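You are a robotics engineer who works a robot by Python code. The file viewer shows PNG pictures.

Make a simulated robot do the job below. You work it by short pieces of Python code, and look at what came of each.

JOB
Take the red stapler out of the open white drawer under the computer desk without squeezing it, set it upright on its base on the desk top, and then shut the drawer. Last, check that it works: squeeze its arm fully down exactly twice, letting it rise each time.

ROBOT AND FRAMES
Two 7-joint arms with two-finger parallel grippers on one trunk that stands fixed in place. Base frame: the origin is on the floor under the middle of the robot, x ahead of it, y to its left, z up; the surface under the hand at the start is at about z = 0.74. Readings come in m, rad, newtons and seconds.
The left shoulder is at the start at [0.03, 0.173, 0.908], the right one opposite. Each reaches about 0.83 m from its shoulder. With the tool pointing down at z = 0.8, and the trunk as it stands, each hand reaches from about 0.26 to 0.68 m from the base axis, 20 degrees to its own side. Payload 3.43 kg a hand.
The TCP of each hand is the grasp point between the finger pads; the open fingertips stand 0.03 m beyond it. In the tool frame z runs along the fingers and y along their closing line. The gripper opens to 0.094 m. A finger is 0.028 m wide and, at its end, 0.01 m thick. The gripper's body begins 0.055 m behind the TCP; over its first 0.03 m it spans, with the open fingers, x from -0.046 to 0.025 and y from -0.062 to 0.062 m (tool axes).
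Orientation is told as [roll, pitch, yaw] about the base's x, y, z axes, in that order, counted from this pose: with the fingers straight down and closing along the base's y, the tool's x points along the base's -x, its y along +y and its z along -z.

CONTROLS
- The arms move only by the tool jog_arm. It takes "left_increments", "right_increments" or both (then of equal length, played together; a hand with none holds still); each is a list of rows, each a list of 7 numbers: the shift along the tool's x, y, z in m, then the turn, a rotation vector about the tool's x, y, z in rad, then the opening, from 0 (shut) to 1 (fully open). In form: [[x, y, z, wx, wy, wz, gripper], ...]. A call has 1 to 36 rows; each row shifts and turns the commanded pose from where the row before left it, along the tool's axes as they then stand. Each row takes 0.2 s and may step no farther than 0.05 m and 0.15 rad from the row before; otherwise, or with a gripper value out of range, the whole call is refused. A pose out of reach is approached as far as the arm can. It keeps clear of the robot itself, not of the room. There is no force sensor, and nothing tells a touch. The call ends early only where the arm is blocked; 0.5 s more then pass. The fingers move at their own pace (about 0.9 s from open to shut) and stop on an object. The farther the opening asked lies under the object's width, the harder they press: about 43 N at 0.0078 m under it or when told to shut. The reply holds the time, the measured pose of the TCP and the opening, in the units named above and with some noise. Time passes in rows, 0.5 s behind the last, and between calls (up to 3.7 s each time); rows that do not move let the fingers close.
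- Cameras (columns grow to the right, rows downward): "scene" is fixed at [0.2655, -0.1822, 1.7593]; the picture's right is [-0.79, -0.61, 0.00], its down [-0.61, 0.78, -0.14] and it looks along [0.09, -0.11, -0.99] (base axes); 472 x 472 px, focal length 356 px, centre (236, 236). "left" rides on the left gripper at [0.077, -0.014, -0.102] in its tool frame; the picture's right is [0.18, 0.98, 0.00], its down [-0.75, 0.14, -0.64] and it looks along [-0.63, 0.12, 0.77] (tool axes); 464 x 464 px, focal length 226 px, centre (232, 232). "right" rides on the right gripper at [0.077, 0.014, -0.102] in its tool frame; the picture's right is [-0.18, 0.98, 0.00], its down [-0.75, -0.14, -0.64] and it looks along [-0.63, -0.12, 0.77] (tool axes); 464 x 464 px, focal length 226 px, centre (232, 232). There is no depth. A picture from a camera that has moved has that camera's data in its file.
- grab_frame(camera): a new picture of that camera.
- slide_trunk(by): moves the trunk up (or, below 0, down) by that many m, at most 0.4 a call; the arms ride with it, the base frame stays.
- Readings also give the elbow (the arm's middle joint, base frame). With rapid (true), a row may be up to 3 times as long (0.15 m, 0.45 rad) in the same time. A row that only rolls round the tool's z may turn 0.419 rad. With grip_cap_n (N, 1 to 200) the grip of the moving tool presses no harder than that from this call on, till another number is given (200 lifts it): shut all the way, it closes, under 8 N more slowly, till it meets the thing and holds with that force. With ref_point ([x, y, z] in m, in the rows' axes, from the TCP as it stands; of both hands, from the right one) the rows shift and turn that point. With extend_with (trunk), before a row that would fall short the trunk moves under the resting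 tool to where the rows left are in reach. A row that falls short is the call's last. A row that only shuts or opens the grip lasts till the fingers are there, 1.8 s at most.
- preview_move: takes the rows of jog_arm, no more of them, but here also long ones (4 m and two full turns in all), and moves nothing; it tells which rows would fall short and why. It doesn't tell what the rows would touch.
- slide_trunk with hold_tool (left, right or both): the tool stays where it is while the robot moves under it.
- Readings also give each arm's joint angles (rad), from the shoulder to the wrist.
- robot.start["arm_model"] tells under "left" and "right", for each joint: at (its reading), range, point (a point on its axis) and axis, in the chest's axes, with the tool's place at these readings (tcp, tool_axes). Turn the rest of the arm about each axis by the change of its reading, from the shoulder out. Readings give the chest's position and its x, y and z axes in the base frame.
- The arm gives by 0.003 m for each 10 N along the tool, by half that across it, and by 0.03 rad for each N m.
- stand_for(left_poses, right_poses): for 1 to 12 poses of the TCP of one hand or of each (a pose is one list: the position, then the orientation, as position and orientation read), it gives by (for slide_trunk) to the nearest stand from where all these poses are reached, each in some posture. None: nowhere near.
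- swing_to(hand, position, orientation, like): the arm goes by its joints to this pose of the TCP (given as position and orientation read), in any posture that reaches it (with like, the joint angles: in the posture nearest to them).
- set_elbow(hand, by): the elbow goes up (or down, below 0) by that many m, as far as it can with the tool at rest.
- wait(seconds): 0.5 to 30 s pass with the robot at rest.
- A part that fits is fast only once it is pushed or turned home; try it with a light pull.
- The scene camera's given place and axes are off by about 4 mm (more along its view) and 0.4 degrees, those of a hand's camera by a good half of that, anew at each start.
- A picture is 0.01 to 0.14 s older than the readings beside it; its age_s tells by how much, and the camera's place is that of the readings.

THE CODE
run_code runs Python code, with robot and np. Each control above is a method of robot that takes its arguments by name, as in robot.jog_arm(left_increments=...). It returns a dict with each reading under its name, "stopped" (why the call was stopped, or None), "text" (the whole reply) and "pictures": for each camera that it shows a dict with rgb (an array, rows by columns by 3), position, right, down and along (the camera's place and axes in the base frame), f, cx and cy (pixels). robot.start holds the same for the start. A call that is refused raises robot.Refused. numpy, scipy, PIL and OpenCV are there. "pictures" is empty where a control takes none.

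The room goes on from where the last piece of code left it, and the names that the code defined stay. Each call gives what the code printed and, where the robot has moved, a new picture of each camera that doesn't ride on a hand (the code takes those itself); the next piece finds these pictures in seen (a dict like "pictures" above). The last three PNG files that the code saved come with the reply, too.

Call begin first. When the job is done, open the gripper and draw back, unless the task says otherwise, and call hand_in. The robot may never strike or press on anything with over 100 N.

Request:
begin()

```text
The code runs in /workdir/runs/start0.
time: 0.0
left_position: [0.4165, 0.1042, 1.0201]
left_orientation: [0.0, 0.0, 0.0]
left_opening: 0.094
left_joint angles: [-0.508, 0.29, -0.11, 1.484, -0.29, 1.515, 0.438]
left_elbow: [0.141, 0.222, 1.212]
right_position: [0.5136, -0.317, 1.0185]
right_orientation: [0.0, -0.001, 0.0]
right_opening: 0.0939
right_joint angles: [0.0, 0.539, -0.115, 0.859, -0.291, 1.705, -0.143]
right_elbow: [0.2254, -0.2671, 1.1509]
trunk travel left (down, up): [-0.025, 0.385]
chest position: [-0.0001, -0.0006, 0.9072]
chest axes: [[1.0, 0.0, 0.0], [0.0, 1.0, 0.0], [0.0, 0.0, 1.0]]
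at 0 s; pictures: scene
```

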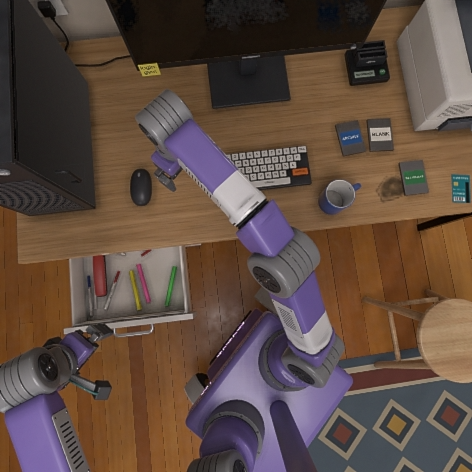

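```python
import pprint
from PIL import Image
s=robot.start
for k,v in s.items():
    if k not in('pictures',): print(k, ':', v)
def save(p,name,sc=2,crop=None):
    im=Image.fromarray(np.asarray(p['rgb']).astype('uint8'))
    if crop: im=im.crop(crop)
    im=im.resize((int(im.width*sc),int(im.height*sc)),Image.LANCZOS)
    im.save(name)
sc0=s['pictures']['scene']
print({k:v for k,v in sc0.items() if k!='rgb'})
save(sc0,'scene.png',2.5)
L=robot.grab_frame(camera='left'); R=robot.grab_frame(camera='right')
save(L['pictures']['left'],'l.png'); save(R['pictures']['right'],'r.png')
print(L['text'])
print({k:v for k,v in L['pictures']['left'].items() if k!='rgb'})
```

```text
stopped : None
text : time: 0.0
left_position: [0.4165, 0.1042, 1.0201]
left_orientation: [0.0, 0.0, 0.0]
left_opening: 0.094
left_joint angles: [-0.508, 0.29, -0.11, 1.484, -0.29, 1.515, 0.438]
left_elbow: [0.141, 0.222, 1.212]
right_position: [0.5136, -0.317, 1.0185]
right_orientation: [0.0, -0.001, 0.0]
right_opening: 0.0939
right_joint angles: [0.0, 0.539, -0.115, 0.859, -0.291, 1.705, -0.143]
right_elbow: [0.2254, -0.2671, 1.1509]
trunk travel left (down, up): [-0.025, 0.385]
chest position: [-0.0001, -0.0006, 0.9072]
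chest axes: [[1.0, 0.0, 0.0], [0.0, 1.0, 0.0], [0.0, 0.0, 1.0]]
time : 0.0
left_position : [0.4165, 0.1042, 1.0201]
left_orientation : [0.0, 0.0, 0.0]
left_opening : 0.094
left_joint angles : [-0.508, 0.29, -0.11, 1.484, -0.29, 1.515, 0.438]
left_elbow : [0.141, 0.222, 1.212]
right_position : [0.5136, -0.317, 1.0185]
right_orientation : [0.0, -0.001, 0.0]
right_opening : 0.0939
right_joint angles : [0.0, 0.539, -0.115, 0.859, -0.291, 1.705, -0.143]
right_elbow : [0.2254, -0.2671, 1.1509]
trunk travel left (down, up) : [-0.025, 0.385]
chest position : [-0.0001, -0.0006, 0.9072]
chest axes : [[1.0, 0.0, 0.0], [0.0, 1.0, 0.0], [0.0, 0.0, 1.0]]
arm_model : {'left': {'at': [-0.50824, 0.2892, -0.10926, 1.48301, -0.2906, 1.51425, 0.43878], 'range': [[-2.25147, 2.25147], [-1.46608, 2.05949], [-2.56563, 2.56563], [0.03491, 2.56563], [-2.86234, 2.86234], [-2.00713, 2.00713], [-3.00197, 3.00197]], 'point': [[0.03, 0.1192, -0.1485], [0.03, 0.1734, 0.0], [0.0541, 0.1926, 0.0917], [0.1418, 0.2216, 0.3007], [0.2339, 0.1896, 0.3292], [0.4168, 0.1038, 0.3178], [0.4168, 0.1038, 0.2478]], 'axis': [[0.0, 0.3429, 0.9394], [0.4866, 0.8207, -0.2996], [-0.2492, -0.1983, -0.948], [0.3924, 0.8742, -0.286], [-0.9038, 0.4242, 0.0565], [0.4249, 0.9053, 0.0], [-0.0001, 0.0, 1.0]], 'slides': [False, False, False, False, False, False, False], 'tcp': [0.4168, 0.1038, 0.1128], 'tool_axes': [[-1.0, 0.0, -0.0001], [0.0, 1.0, 0.0], [0.0001, 0.0, -1.0]]}, 'right': {'at': [-0.00087, 0.54, -0.11572, 0.85818, -0.29164, 1.70519, -0.14277], 'range': [[-2.25147, 2.25147], [-1.46608, 2.05949], [-2.56563, 2.56563], [0.03491, 2.56563], [-2.86234, 2.86234], [-2.00713, 2.00713], [-3.00197, 3.00197]], 'point': [[0.03, -0.1192, -0.1485], [0.03, -0.1734, 0.0], [0.0797, -0.2019, 0.0779], [0.226, -0.2658, 0.2414], [0.3134,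 -0.2886, 0.2878], [0.5119, -0.3172, 0.315], [0.5119, -0.3172, 0.245]], 'axis': [[0.0, 0.3429, -0.9394], [-0.0008, 0.9394, 0.3429], [0.5141, -0.2937, 0.8059], [0.0983, 0.9535, 0.2848], [0.9809, -0.1411, 0.134], [0.1425, 0.9898, -0.0001], [0.0, -0.0001, -1.0]], 'slides': [False, False, False, False, False, False, False], 'tcp': [0.5119, -0.3172, 0.11], 'tool_axes': [[-1.0, 0.0001, 0.0], [0.0001, 1.0, -0.0001], [0.0, -0.0001, -1.0]]}}
{'position': array([ 0.2655, -0.1822,  1.7593]), 'right': array([-0.7908, -0.6121,  0.    ]), 'down': array([-0.606 ,  0.7829, -0.1409]), 'along': array([ 0.0862, -0.1114, -0.99  ]), 'f': 355.6, 'cx': 236.0, 'cy': 236.0, 'age_s': 0.124}
taken
{'position': array([0.3415, 0.0885, 1.1232]), 'right': array([-1.856e-01,  9.826e-01, -7.000e-04]), 'down': array([0.7543, 0.1429, 0.6408]), 'along': array([ 0.6297,  0.1185, -0.7677]), 'f': 226.5, 'cx': 232.0, 'cy': 232.0, 'age_s': 0.052}
at 0 s; pictures: scene.png, l.png, r.png
```

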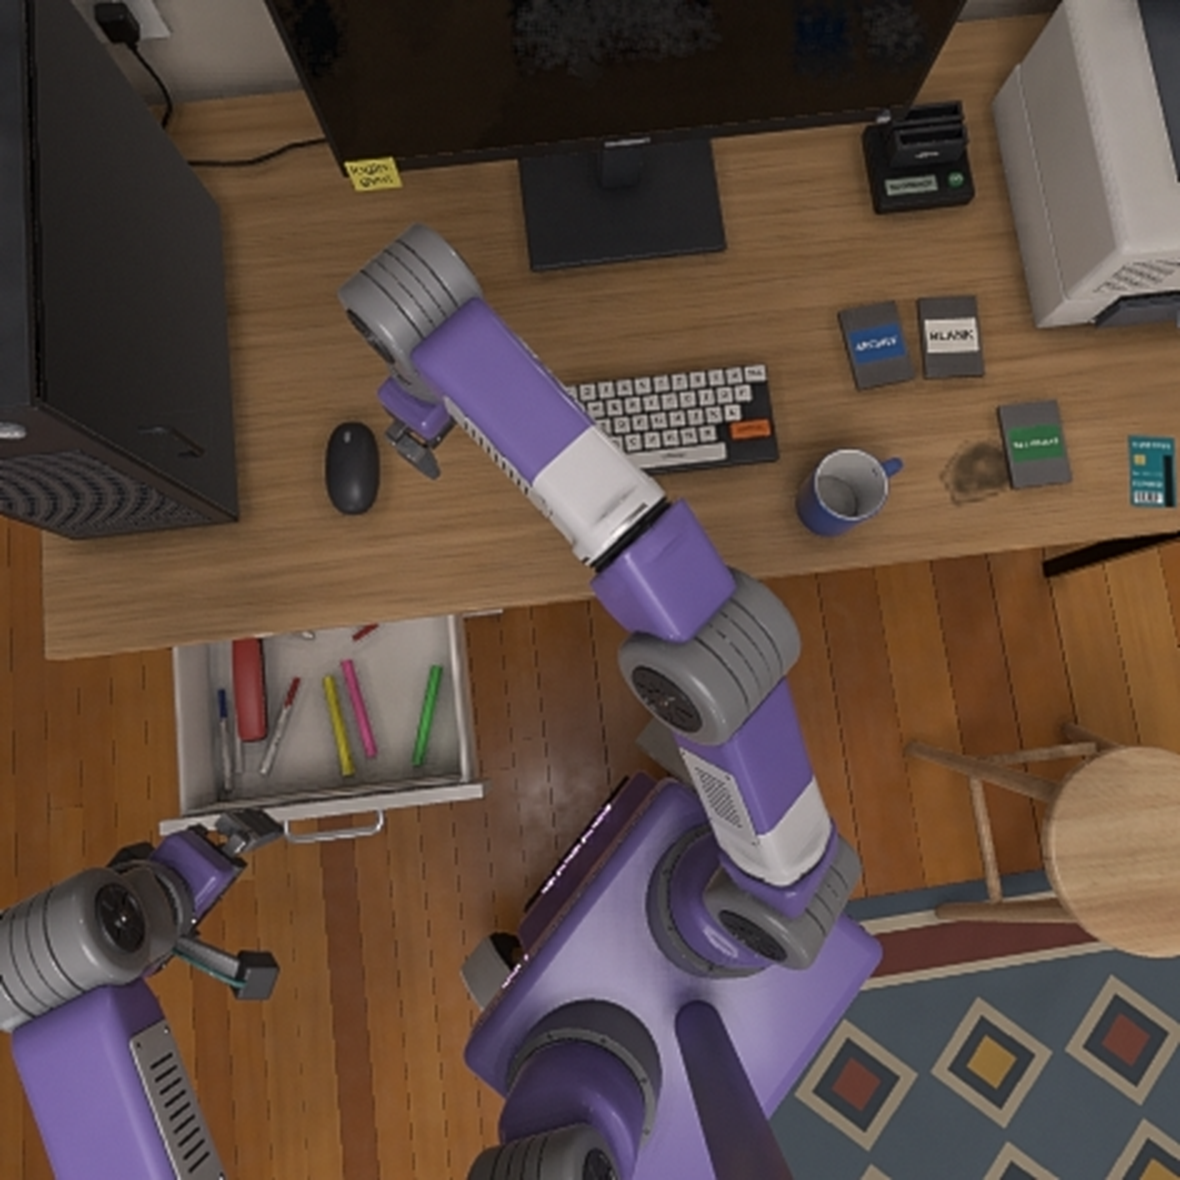

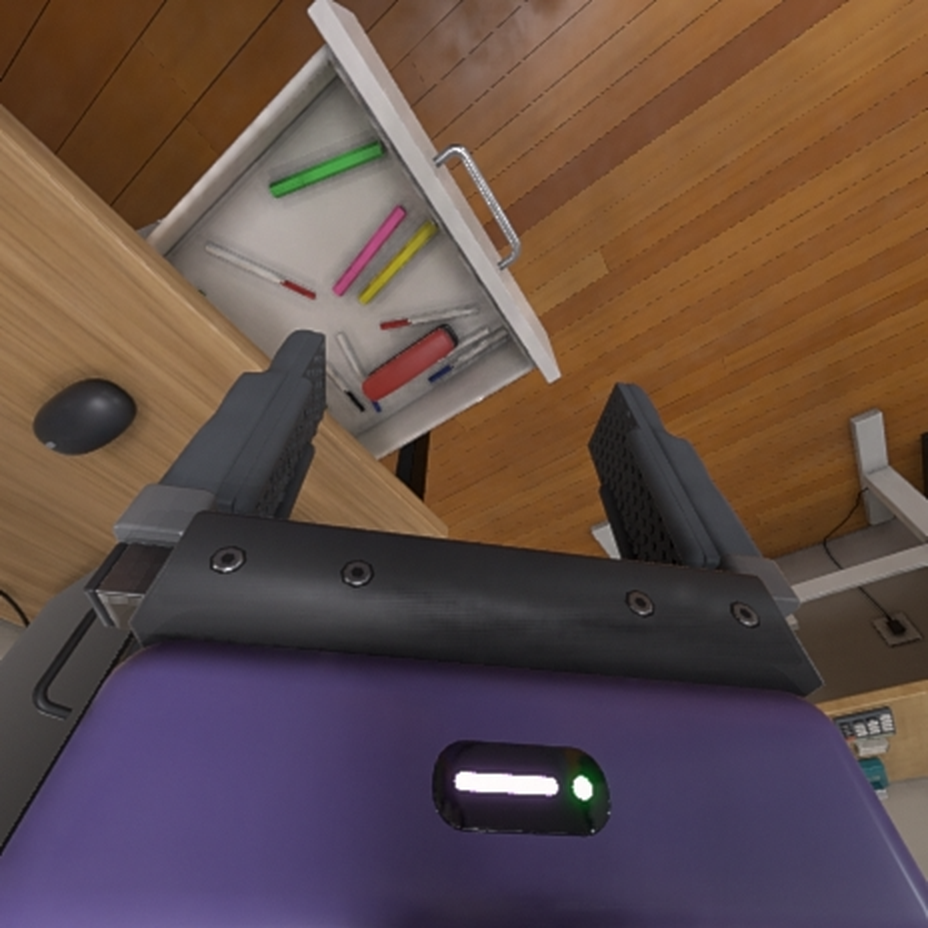

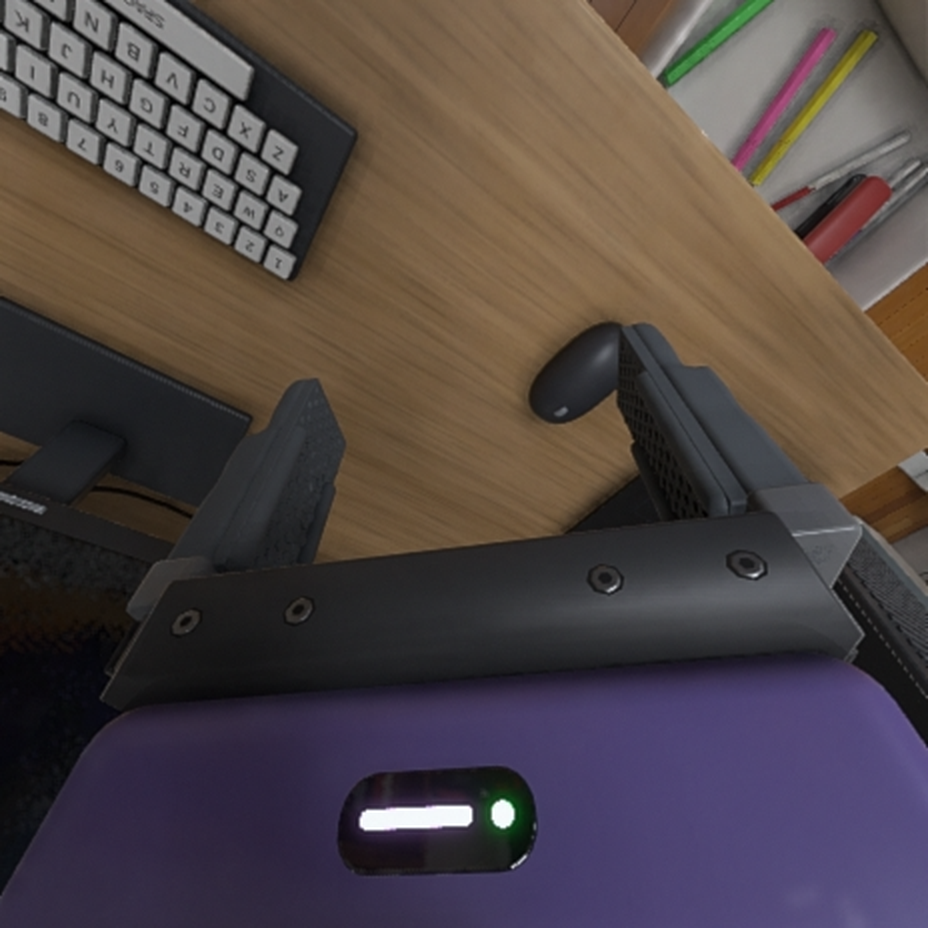

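```python
from scipy.spatial.transform import Rotation as Rot
import cv2
np.set_printoptions(precision=4,suppress=True)
def ray(p,u,v):
    d=p['along']+(u-p['cx'])/p['f']*p['right']+(v-p['cy'])/p['f']*p['down']
    return np.array(p['position']),d/np.linalg.norm(d)
def onz(p,u,v,z):
    o,d=ray(p,u,v); return o+d*(z-o[2])/d[2]
def proj(p,X):
    d=np.array(X)-p['position']; w=d@p['along']
    return np.array([p['cx']+p['f']*(d@p['right'])/w,p['cy']+p['f']*(d@p['down'])/w])
def tri(*obs):
    A=np.zeros((3,3));b=np.zeros(3);rs=[]
    for p,u,v in obs:
        o,d=ray(p,u,v);M=np.eye(3)-np.outer(d,d);A+=M;b+=M@o;rs.append((o,M))
    X=np.linalg.solve(A,b)
    return X,np.array([np.linalg.norm(M@(X-o)) for o,M in rs])
l0=L['pictures']['left']; r0=R['pictures']['right']
S=lambda u,v:(sc0,u/2.5,v/2.5)
Lp=lambda u,v:(l0,u/2,v/2)
Rp=lambda u,v:(r0,u/2,v/2)
print('front corner A (right in scene)',tri(S(483,790),Lp(318,3)))
print('front corner B',tri(S(161,828),Lp(555,380)))
print('handle',tri(S(382,828),Lp(458,148)),tri(S(290,838),Lp(519,252)))
print('green tips',tri(S(418,766),Lp(381,148)),tri(S(437,667),Lp(272,191),Rp(668,82)))
print('pink',tri(S(372,757),Lp(402,211),Rp(830,31)))
print('stapler front',tri(S(254,740),Lp(452,335),Rp(882,184)))
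print('mouse',tri(S(351,468),Lp(85,415),Rp(580,372)))
print('desk corner',tri(S(46,659),Lp(447,533)))
for uv in [(46,659),(600,598),(1180,534),(236,521),(190,100)]:
    print(uv,onz(sc0,uv[0]/2.5,uv[1]/2.5,0.74))
save(l0,'l.png',5,(130,60,300,250)); save(sc0,'scene.png',7,(50,230,210,350)); save(r0,'r.png',6,(320,0,464,170))
```

```text
front corner A (right in scene) (array([ 0.3149, -0.0298,  0.6347]), array([0.0002, 0.0002]))
front corner B (array([0.6106, 0.2615, 0.5971]), array([0.0013, 0.0013]))
handle (array([0.3881, 0.091 , 0.5966]), array([0.0007, 0.0007])) (array([0.4747, 0.1774, 0.5747]), array([0.0027, 0.0027]))
green tips (array([0.4076, 0.0114, 0.5427]), array([0.0004, 0.0004])) (array([ 0.4708, -0.1068,  0.5376]), array([0.0017, 0.0005, 0.0013]))
pink (array([0.4627, 0.0392, 0.5378]), array([0.0031, 0.0006, 0.0033]))
stapler front (array([0.5975, 0.1192, 0.5539]), array([0.0045, 0.0042, 0.0017]))
mouse (array([ 0.6606, -0.2375,  0.743 ]), array([0.0047, 0.0007, 0.0052]))
desk corner (array([0.8166, 0.1567, 0.7017]), array([0.0033, 0.0033]))
(46, 659) [0.7982 0.1477 0.74  ]
(600, 598) [ 0.3394 -0.2966  0.74  ]
(1180, 534) [-0.1505 -0.7712  0.74  ]
(236, 521) [ 0.732  -0.1077  0.74  ]
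(190, 100) [ 1.1325 -0.4811  0.74  ]
at 0 s; pictures: l.png, scene.png, r.png
```

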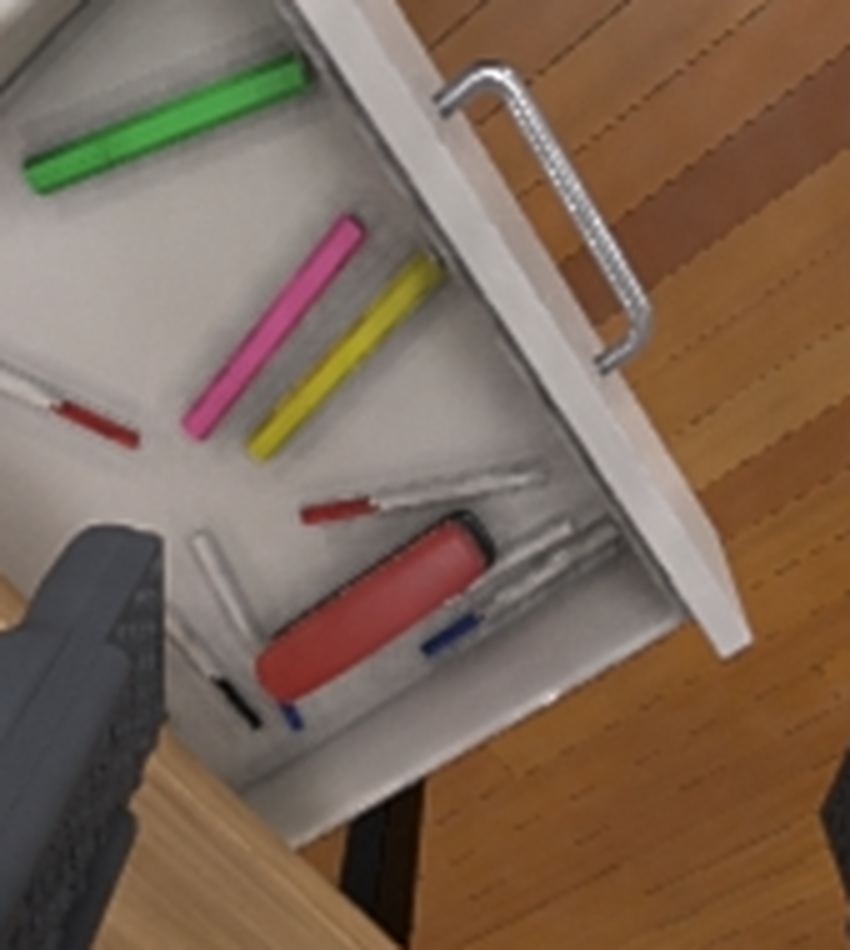

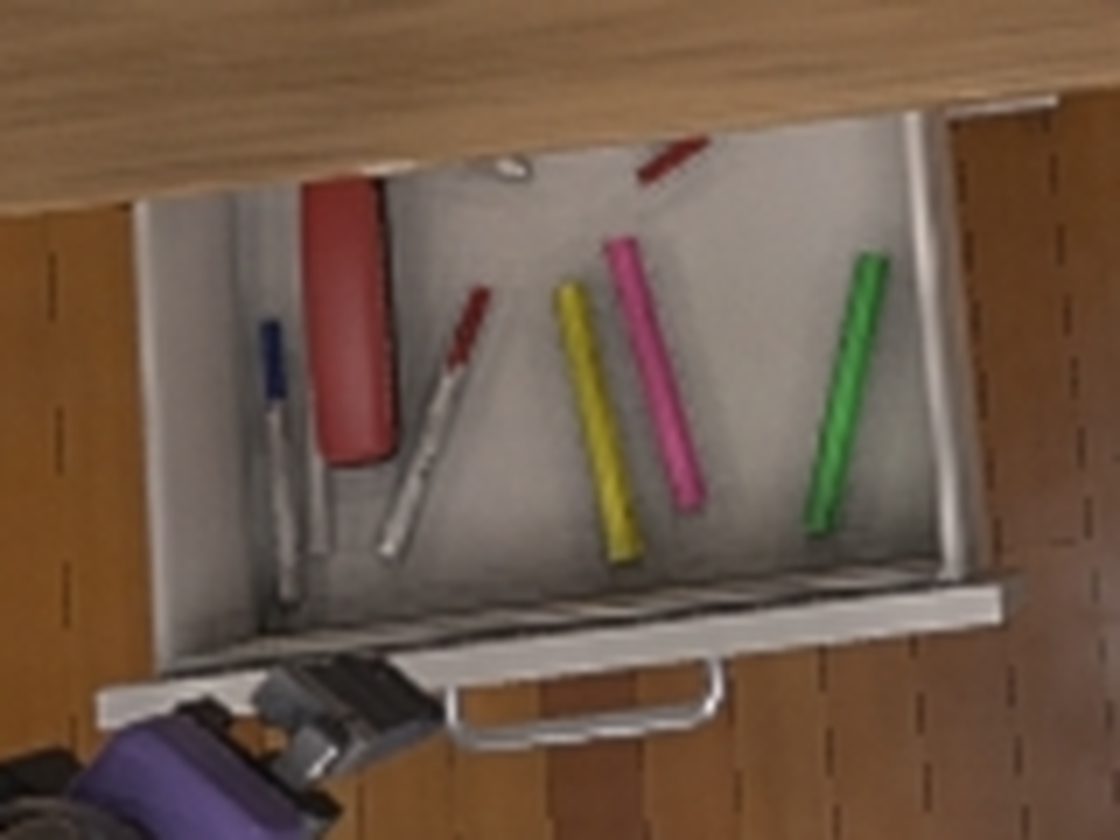

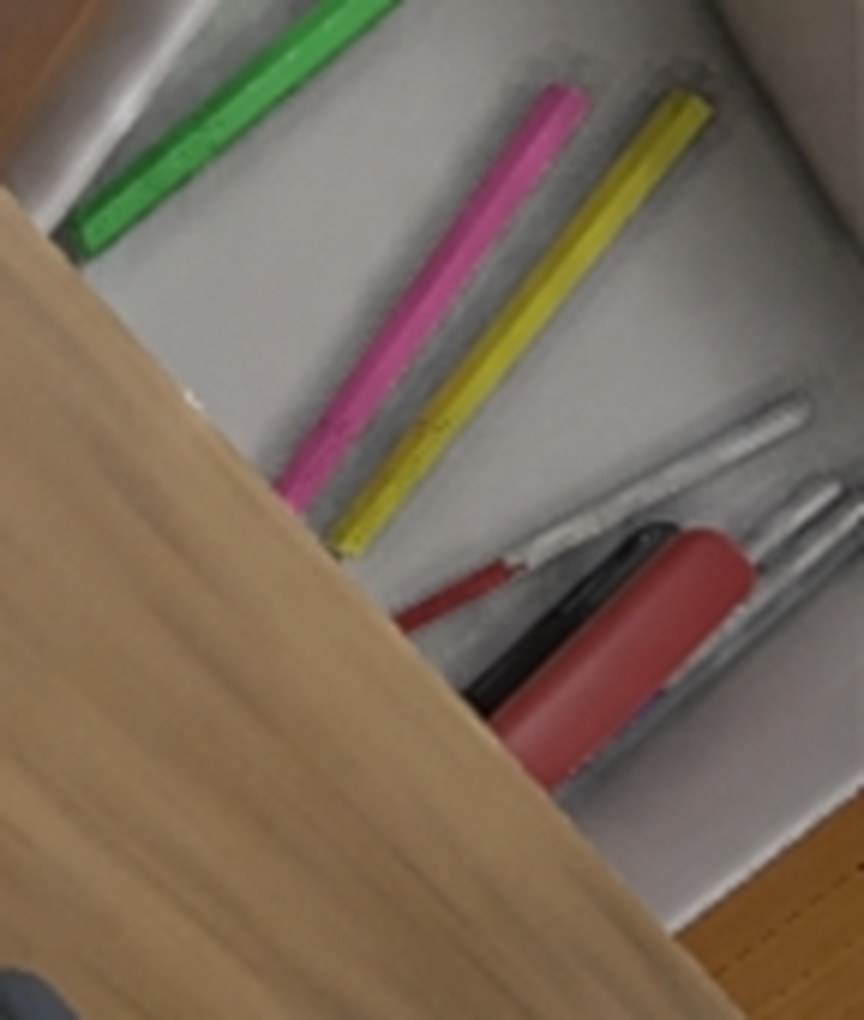

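```python
R0=np.diag([-1.,1,-1])
def Rof(o): return Rot.from_euler('xyz',o).as_matrix()@R0
def oof(Rm): return Rot.from_matrix(Rm@R0.T).as_euler('xyz')
st={'last':robot.start}
def pose(h,r=None):
    r=r or st['last']; return np.array(r[h+'_position']),Rof(r[h+'_orientation'])
cmd={h:pose(h) for h in('left','right')}
grip={'left':1.0,'right':1.0}
def rows_to(p0,Ra,p1,Rb,g0,g1,step=0.03,astep=0.1,nmin=1):
    rv=Rot.from_matrix(Ra.T@Rb).as_rotvec()
    n=max(nmin,int(np.ceil(np.linalg.norm(p1-p0)/step)),int(np.ceil(np.linalg.norm(rv)/astep)))
    rows=[];Rc=Ra.copy()
    for i in range(n):
        rows.append([float(x) for x in list(Rc.T@(p1-p0)/n)+list(rv/n)+[g1]])
        Rc=Rc@Rot.from_rotvec(rv/n).as_matrix()
    return rows
def report(h,r):
    p,Rm=pose(h,r)
    print(h,'t',r['time'],'pos',p,'ori',np.round(np.degrees(r[h+'_orientation']),1),'open',r[h+'_opening'],'err',np.round((p-cmd[h][0])*1000,1),'aerr',np.round(np.degrees(Rot.from_matrix(Rm@cmd[h][1].T).as_rotvec()),2),'stop',r['stopped'])
    print('   q',r[h+'_joint angles'],'elbow',r[h+'_elbow'],'chest z',r['chest position'][2])
def go(h,p=None,Rm=None,g=None,step=0.03,astep=0.1,nmin=1,preview=False,hold=0,**kw):
    p0,Ra=cmd[h]
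    p=p0 if p is None else np.array(p,float); Rm=Ra if Rm is None else Rm
    g=grip[h] if g is None else g
    rows=rows_to(p0,Ra,p,Rm,grip[h],g,step,astep,nmin)+[[0,0,0,0,0,0,g]]*hold
    if preview:
        r=robot.preview_move(**{h+'_increments':rows}); print(r['text']); return r
    for i in range(0,len(rows),36):
        r=robot.jog_arm(**{h+'_increments':rows[i:i+36]},**kw)
        st['last']=r
        if r['stopped']: break
    grip[h]=g
    cmd[h]=(p,Rm)
    report(h,r)
    if r['stopped']:
        print(r['text']); cmd[h]=pose(h,r)
    return r
def cam(h): return robot.grab_frame(camera=h)['pictures'][h]
ang=np.radians(44.1)
U=np.array([np.cos(ang),np.sin(ang),0]);N=np.array([np.sin(ang),-np.cos(ang),0]);Z=np.array([0,0,1.])
def D(X): X=np.array(X); return np.array([X@U,X@N,X[2]])
def B(u,n,z): return u*U+n*N+z*Z
yaw0=ang-np.pi/2
Rd=Rof([0,0,yaw0])
print('edge',D([0.7982,0.1477,.74]),D([0.3394,-0.2966,.74]))
print('stapler',D(onz(sc0,254/2.5,740/2.5,0.58)),D(onz(l0,373/2,392/2,0.58)),D(onz(l0,452/2,335/2,0.58)))
print('front',D([0.3149,-0.0298,0.6347]),D([0.6106,0.2615,0.5971]))
print('hand',D(cmd['left'][0]),D(cmd['right'][0]))
go('left',B(0.48,0.30,0.86),Rd,preview=True)
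```

```text
edge [0.676  0.4494 0.74  ] [0.0373 0.4492 0.74  ]
stapler [0.5042 0.334  0.58  ] [0.5081 0.4576 0.58  ] [0.4998 0.3199 0.58  ]
front [0.2054 0.2405 0.6347] [0.6205 0.2371 0.5971]
hand [0.3716 0.215  1.0201] [0.1482 0.5851 1.0185]
every row is in reach
at 0 s; pictures: scene
```

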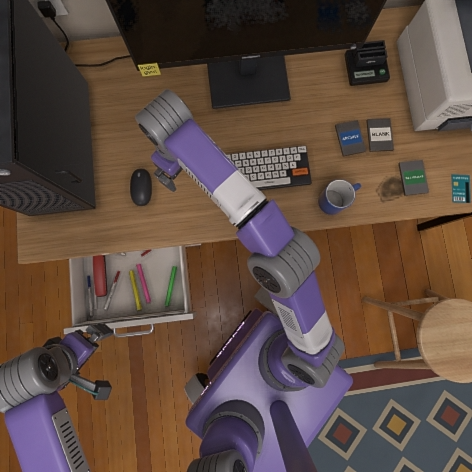

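```python
go('left',B(0.49,0.33,0.84),Rd)
l1=cam('left'); save(l1,'l.png',2.5)
```

```text
left t 2.3 pos [0.582  0.103  0.8407] ori [ -0.1   0.1 -46. ] open 0.094 err [ 0.5 -1.   0.7] aerr [-0.04  0.12 -0.05] stop None
   q [-0.202, 0.888, 0.002, 1.04, -0.354, 1.306, -0.49] elbow [0.2967, 0.1817, 1.0936] chest z 0.9072
at 2 s; pictures: scene, l.png
```

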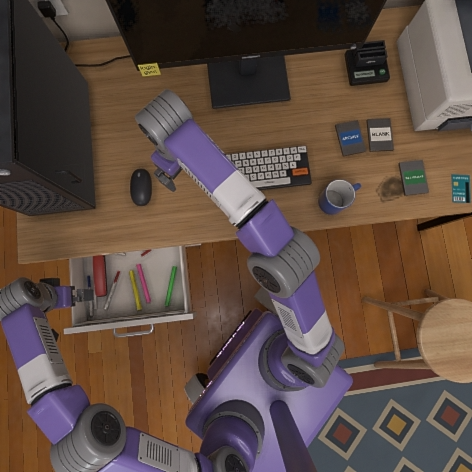

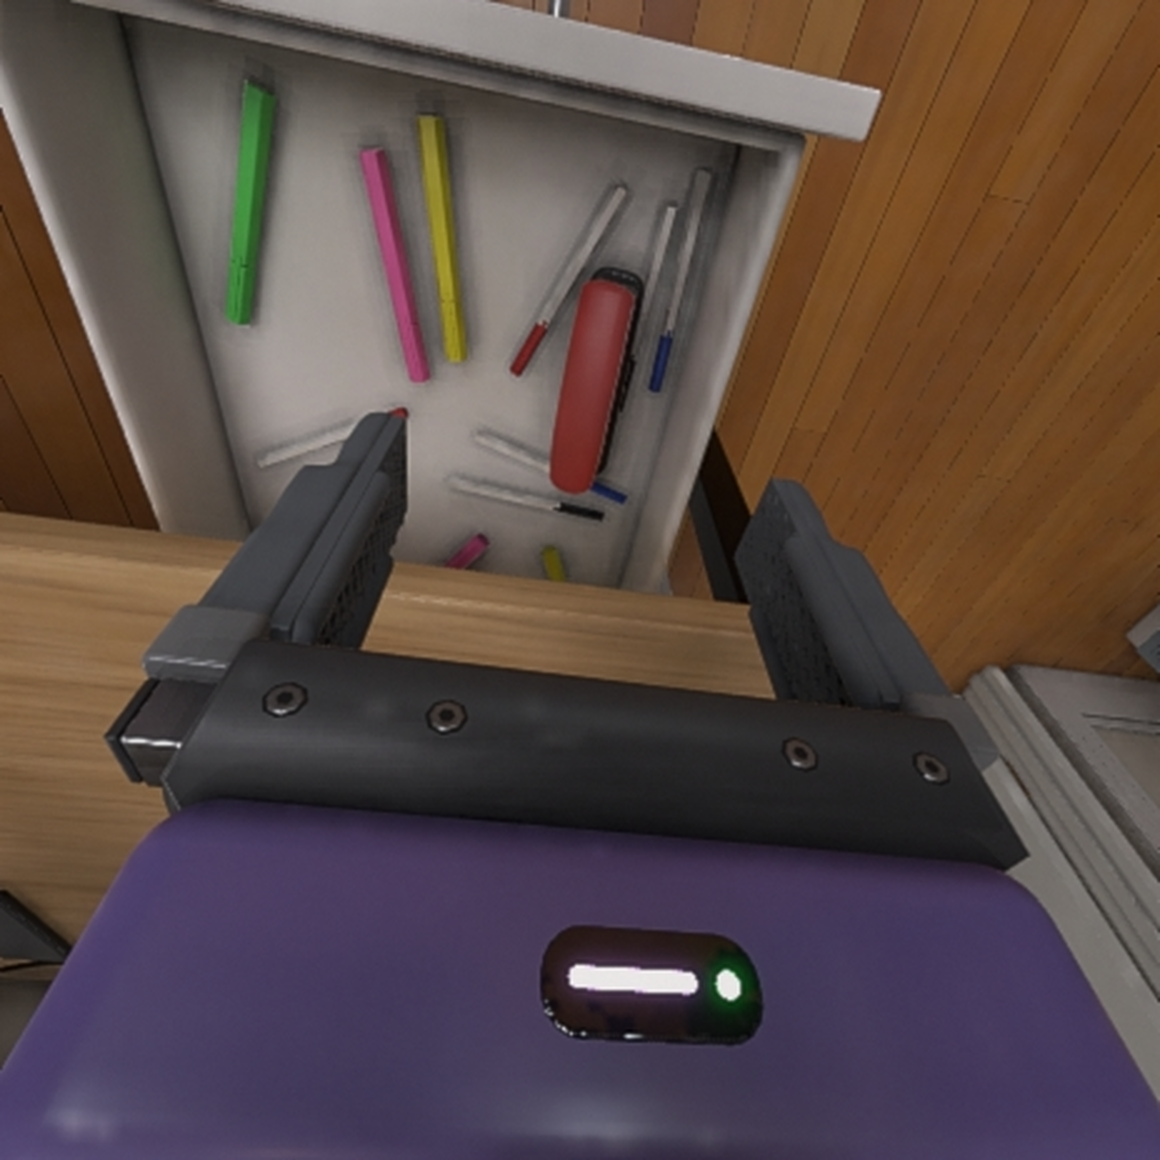

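```python
go('left',B(0.39,0.34,0.74),Rd)
l2=cam('left'); save(l2,'l2.png',2.5)
go('left',B(0.51,0.34,0.72),Rd)
l3=cam('left'); save(l3,'l3.png',2.5)
```

```text
left t 3.8 pos [0.5168 0.0257 0.7404] ori [  0.1   0.  -46. ] open 0.094 err [ 0.1 -1.5  0.4] aerr [ 0.08 -0.08 -0.11] stop None
   q [-0.321, 0.902, -0.028, 1.461, -0.396, 0.925, -0.236] elbow [0.2902, 0.1504, 1.0999] chest z 0.9072
left t 5.3 pos [0.6029 0.1102 0.7218] ori [ -0.1   0.1 -45.9] open 0.094 err [ 0.  -0.6  1.8] aerr [0.04 0.12 0.01] stop None
   q [-0.119, 1.096, -0.01, 1.009, -0.377, 1.11, -0.506] elbow [0.3303, 0.1789, 1.0302] chest z 0.9072
at 5 s; pictures: scene, l2.png, l3.png
```

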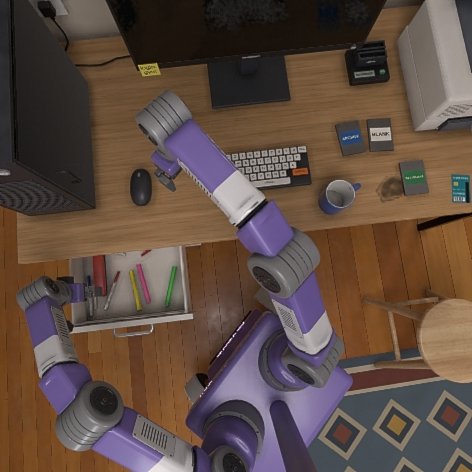

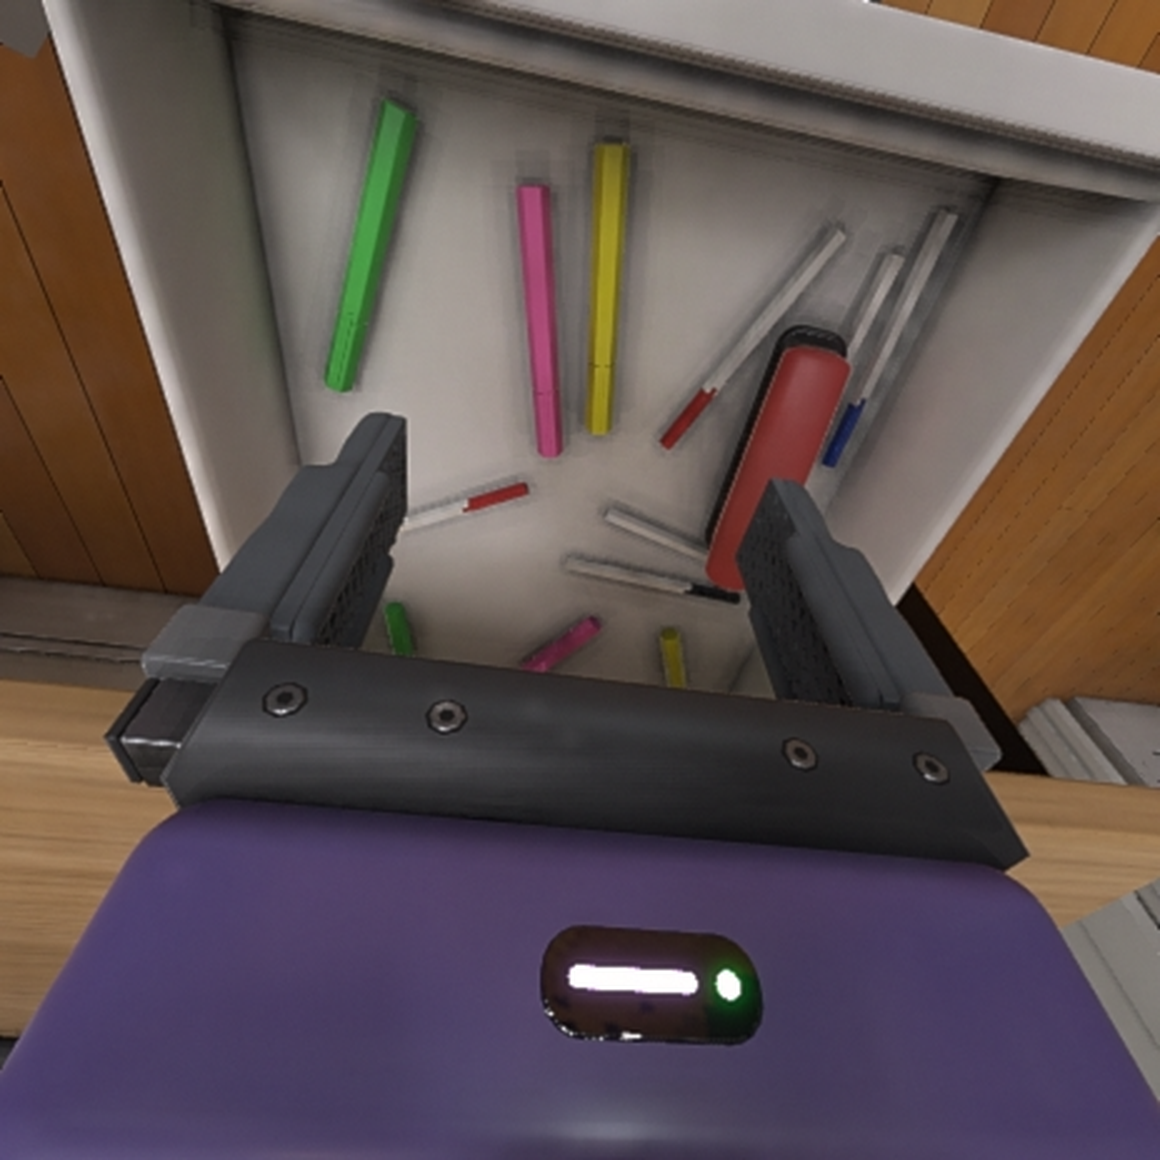

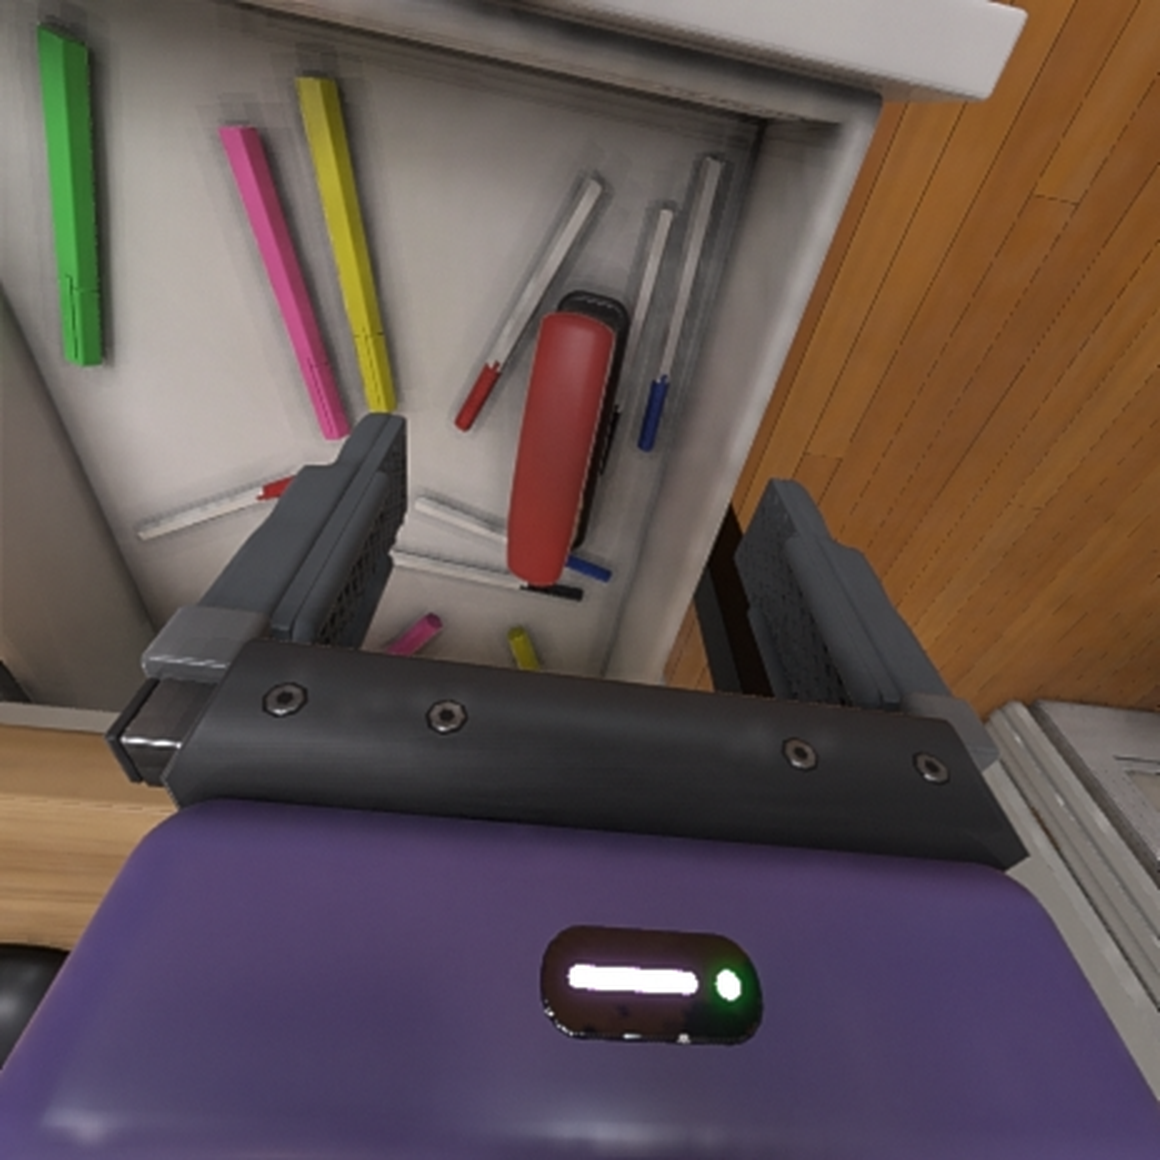

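```python
def T(name,*obs,s=2.5):
    X,e=tri(*[(p,u/s,v/s) for p,u,v in obs]); print(name,D(X),np.round(e*1000,1)); return X
T('red pen tip',(l1,516,372),(l2,666,445),(l3,462,427))
T('blue pen tip',(l1,655,389),(l2,829,464),(l3,645,448))
T('blue pen end',(l1,704,171),(l2,948,211),(l3,714,159))
T('mid pen end',(l1,671,205),(l2,894,253),(l3,666,208))
T('redpen end',(l1,622,187),(l2,840,230),(l3,595,179))
T('floor corner',(l1,738,146),(l2,997,178),(l3,763,122))
T('wall top corner',(l1,806,138),(l3,880,95))
T('front corner out',(l1,880,91),(l3,1026,10))
T('front corner in',(l1,866,140),(l3,988,99))
T('base near end',(l1,620,268),(l2,815,326),(l3,595,292))
T('arm near end',(l1,608,280),(l2,817,348),(l3,578,312))
T('arm far end',(l1,572,491),(l2,730,589),(l3,536,584))
T('black pen tip',(l1,603,515),(l2,739,597),(l3,581,595))
T('blue2 pen tip',(l1,625,498),(l3,610,575))
T('blue2 pen end',(l1,477,435),(l2,605,513),(l3,419,503))
save(l3,'l3.png',8,(170,100,290,250)); save(l2,'l2.png',8,(250,110,370,260)); save(l1,'l1.png',10,(190,90,290,210))
```

```text
red pen tip [0.4555 0.4123 0.5246] [1.  1.3 1.8]
blue pen tip [0.5589 0.4052 0.5261] [0.6 1.2 1.6]
blue pen end [0.5531 0.2715 0.5246] [1.2 1.5 2.1]
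mid pen end [0.5388 0.2922 0.5217] [1.1 1.3 2. ]
redpen end [0.5059 0.2879 0.5257] [0.6 1.4 1.4]
floor corner [0.5694 0.256  0.5217] [1.2 2.  2.2]
wall top corner [0.5799 0.2478 0.6066] [0.7 0.7]
front corner out [0.5965 0.2287 0.6303] [1.3 1.3]
front corner in [0.5998 0.2446 0.6274] [1.2 1.2]
base near end [0.5149 0.3316 0.523 ] [0.6 1.4 1.6]
arm near end [0.5067 0.3341 0.5544] [1.2 0.9 1.7]
arm far end [0.5086 0.4734 0.5776] [1.1 0.7 1.7]
black pen tip [0.5441 0.5218 0.5258] [0.5 1.7 1.5]
blue2 pen tip [0.559  0.4999 0.5287] [1. 1.]
blue2 pen end [0.4304 0.4714 0.5182] [1.5 1.2 2.2]
at 5 s; pictures: l3.png, l2.png, l1.png
```

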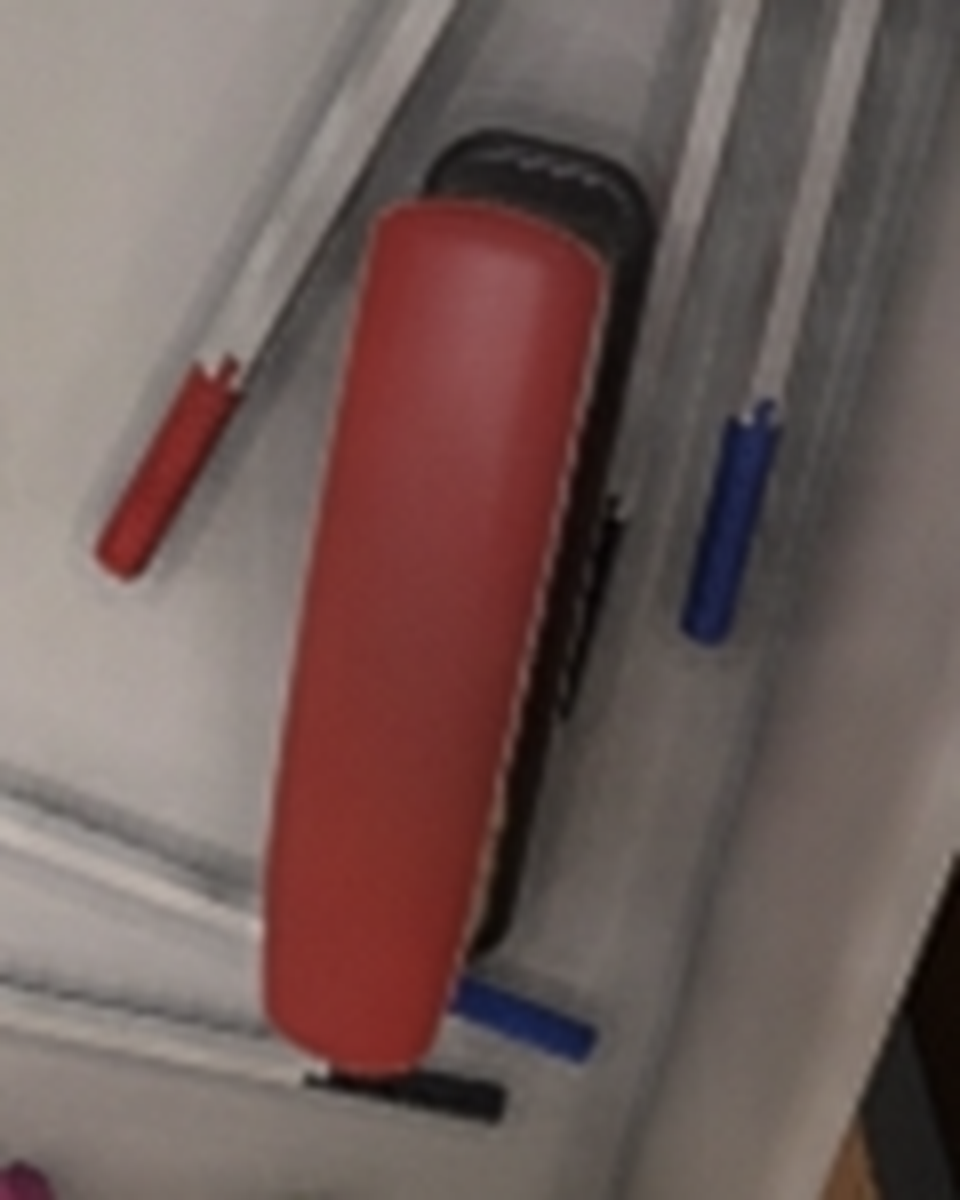

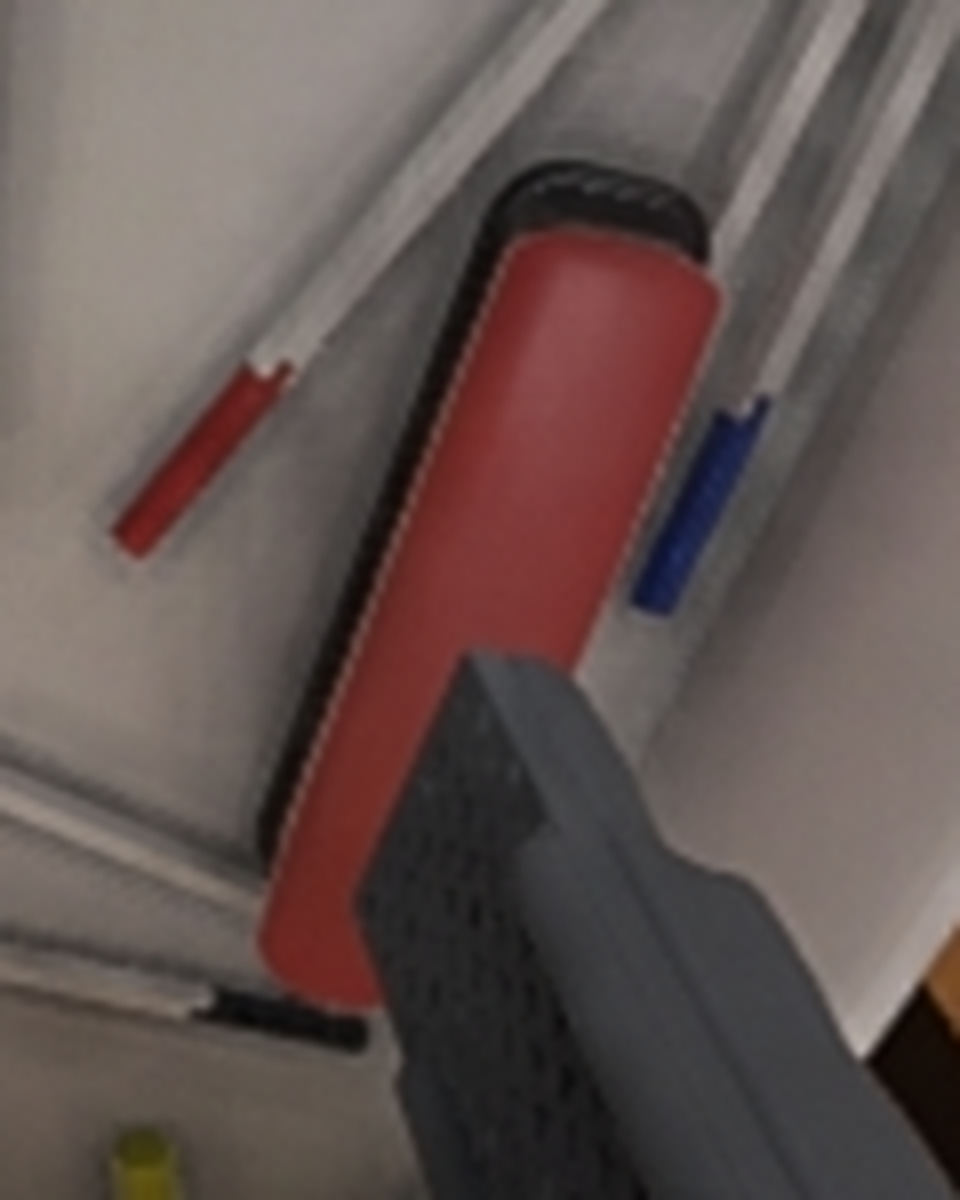

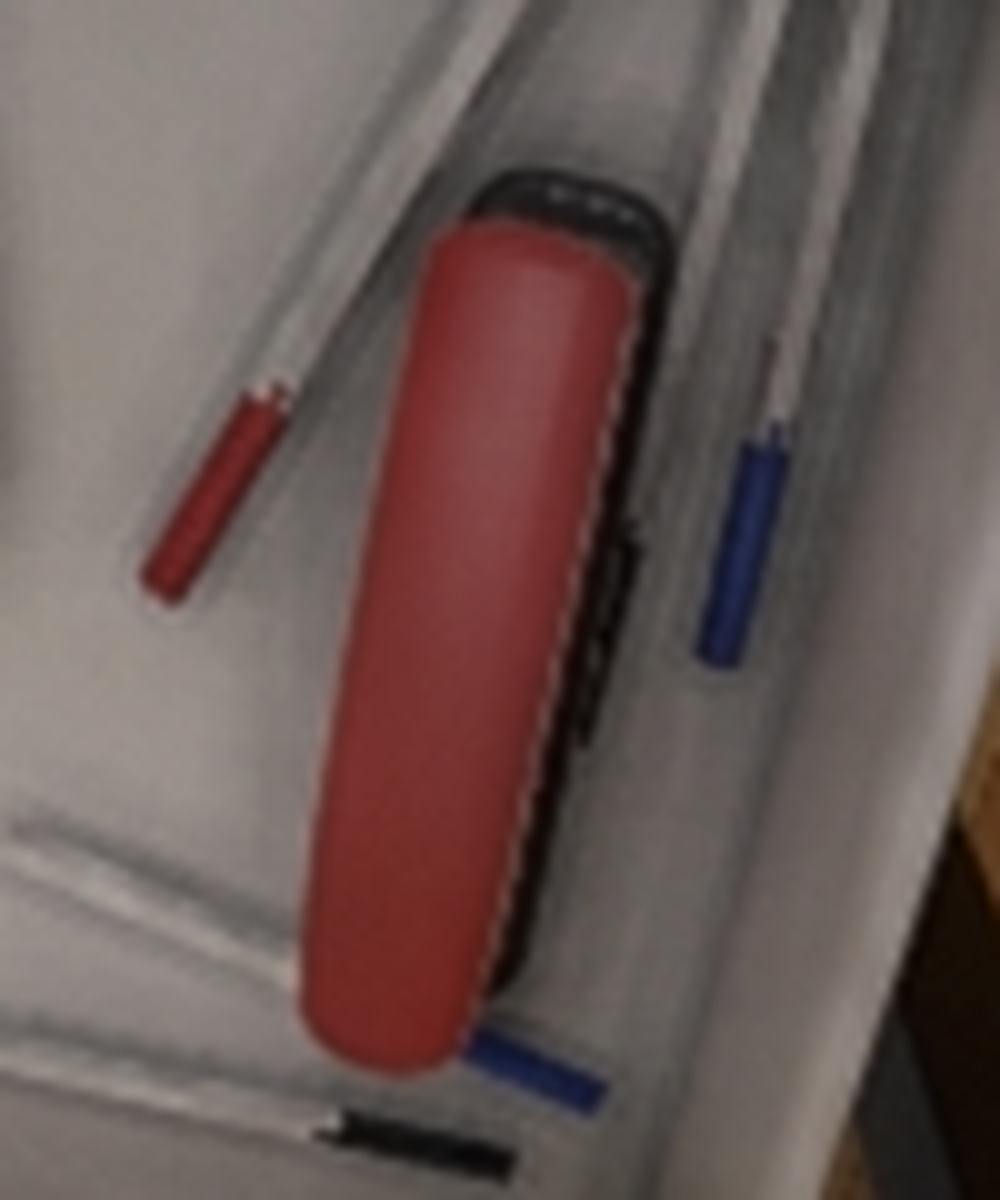

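```python
def rotw(axis,deg): return Rot.from_rotvec(np.array(axis)*np.radians(deg)).as_matrix()
Rs=rotw(Z,80)@Rd
# tilt so that fingers point toward +u
Rs2=Rs@rotw([0,1,0],-20)
print(D(Rs2[:,2]),D(Rs2[:,0]))
go('left',B(0.42,0.345,0.72),Rs)
go('left',B(0.43,0.345,0.66),Rs2)
l4=cam('left'); save(l4,'l4.png',2.5); print(D(l4['position']))
```

```text
[ 0.3368  0.0594 -0.9397] [-0.9254 -0.1632 -0.342 ]
left t 8.5 pos [0.5408 0.0452 0.7207] ori [-0.1  0.1 34.3] open 0.094 err [-0.9  0.7  0.7] aerr [-0.13 -0.02  0.22] stop None
   q [-0.442, 1.0, -0.332, 1.361, -0.079, 0.894, 0.897] elbow [0.2975, 0.115, 1.0818] chest z 0.9072
left t 9.8 pos [0.5499 0.0521 0.6605] ori [ -0.2 -19.9  34.3] open 0.094 err [1.  0.6 0.5] aerr [-0.17 -0.04  0.1 ] stop None
   q [-0.663, 1.147, -0.574, 1.559, -0.211, 0.449, 1.154] elbow [0.2818, 0.0469, 1.0653] chest z 0.9072
[0.3249 0.3413 0.7305]
at 10 s; pictures: scene, l4.png
```

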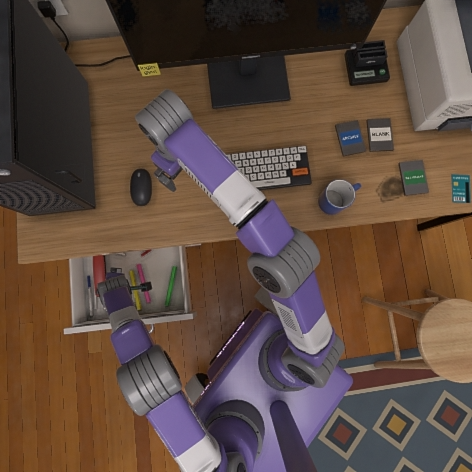

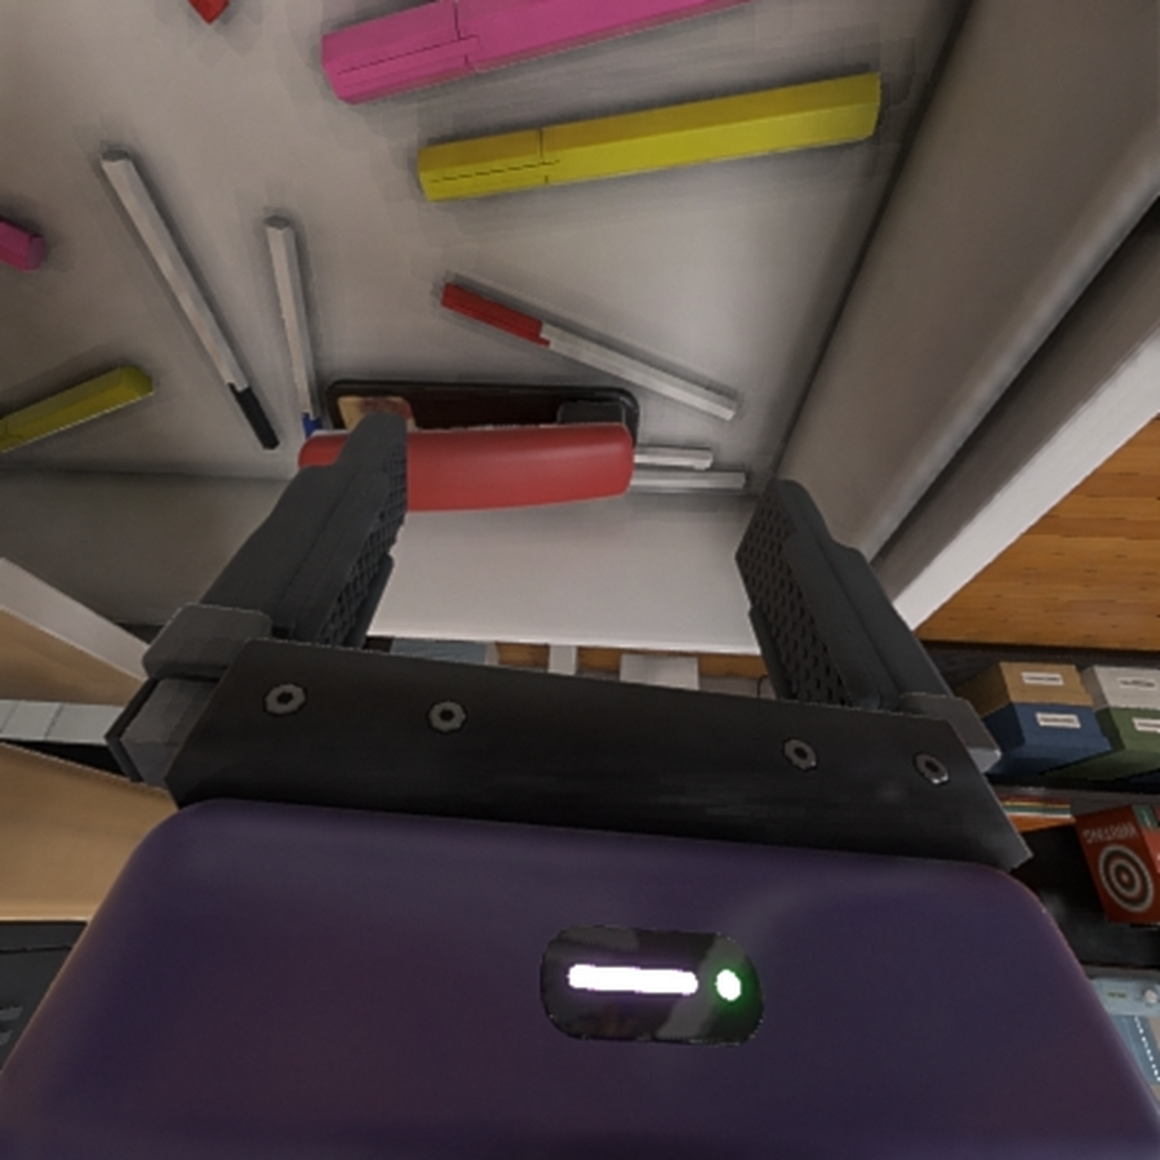

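```python
Rs3=rotw(Z,62)@Rd@rotw([0,1,0],-27)
go('left',B(0.425,0.36,0.615),Rs3)
l5=cam('left'); save(l5,'l5.png',2.5); print(D(l5['position']))
save(l5,'l5z.png',6,(130,130,330,260))
```

```text
left t 11.1 pos [0.5555 0.037  0.6166] ori [ -0.1 -27.2  15.9] open 0.094 err [-0.2 -0.2  1.6] aerr [-0.01 -0.17 -0.2 ] stop None
   q [-0.705, 1.271, -0.621, 1.627, -0.326, 0.127, 1.07] elbow [0.2826, 0.0177, 1.0345] chest z 0.9072
[0.3172 0.3199 0.6724]
at 11 s; pictures: scene, l5.png, l5z.png
```

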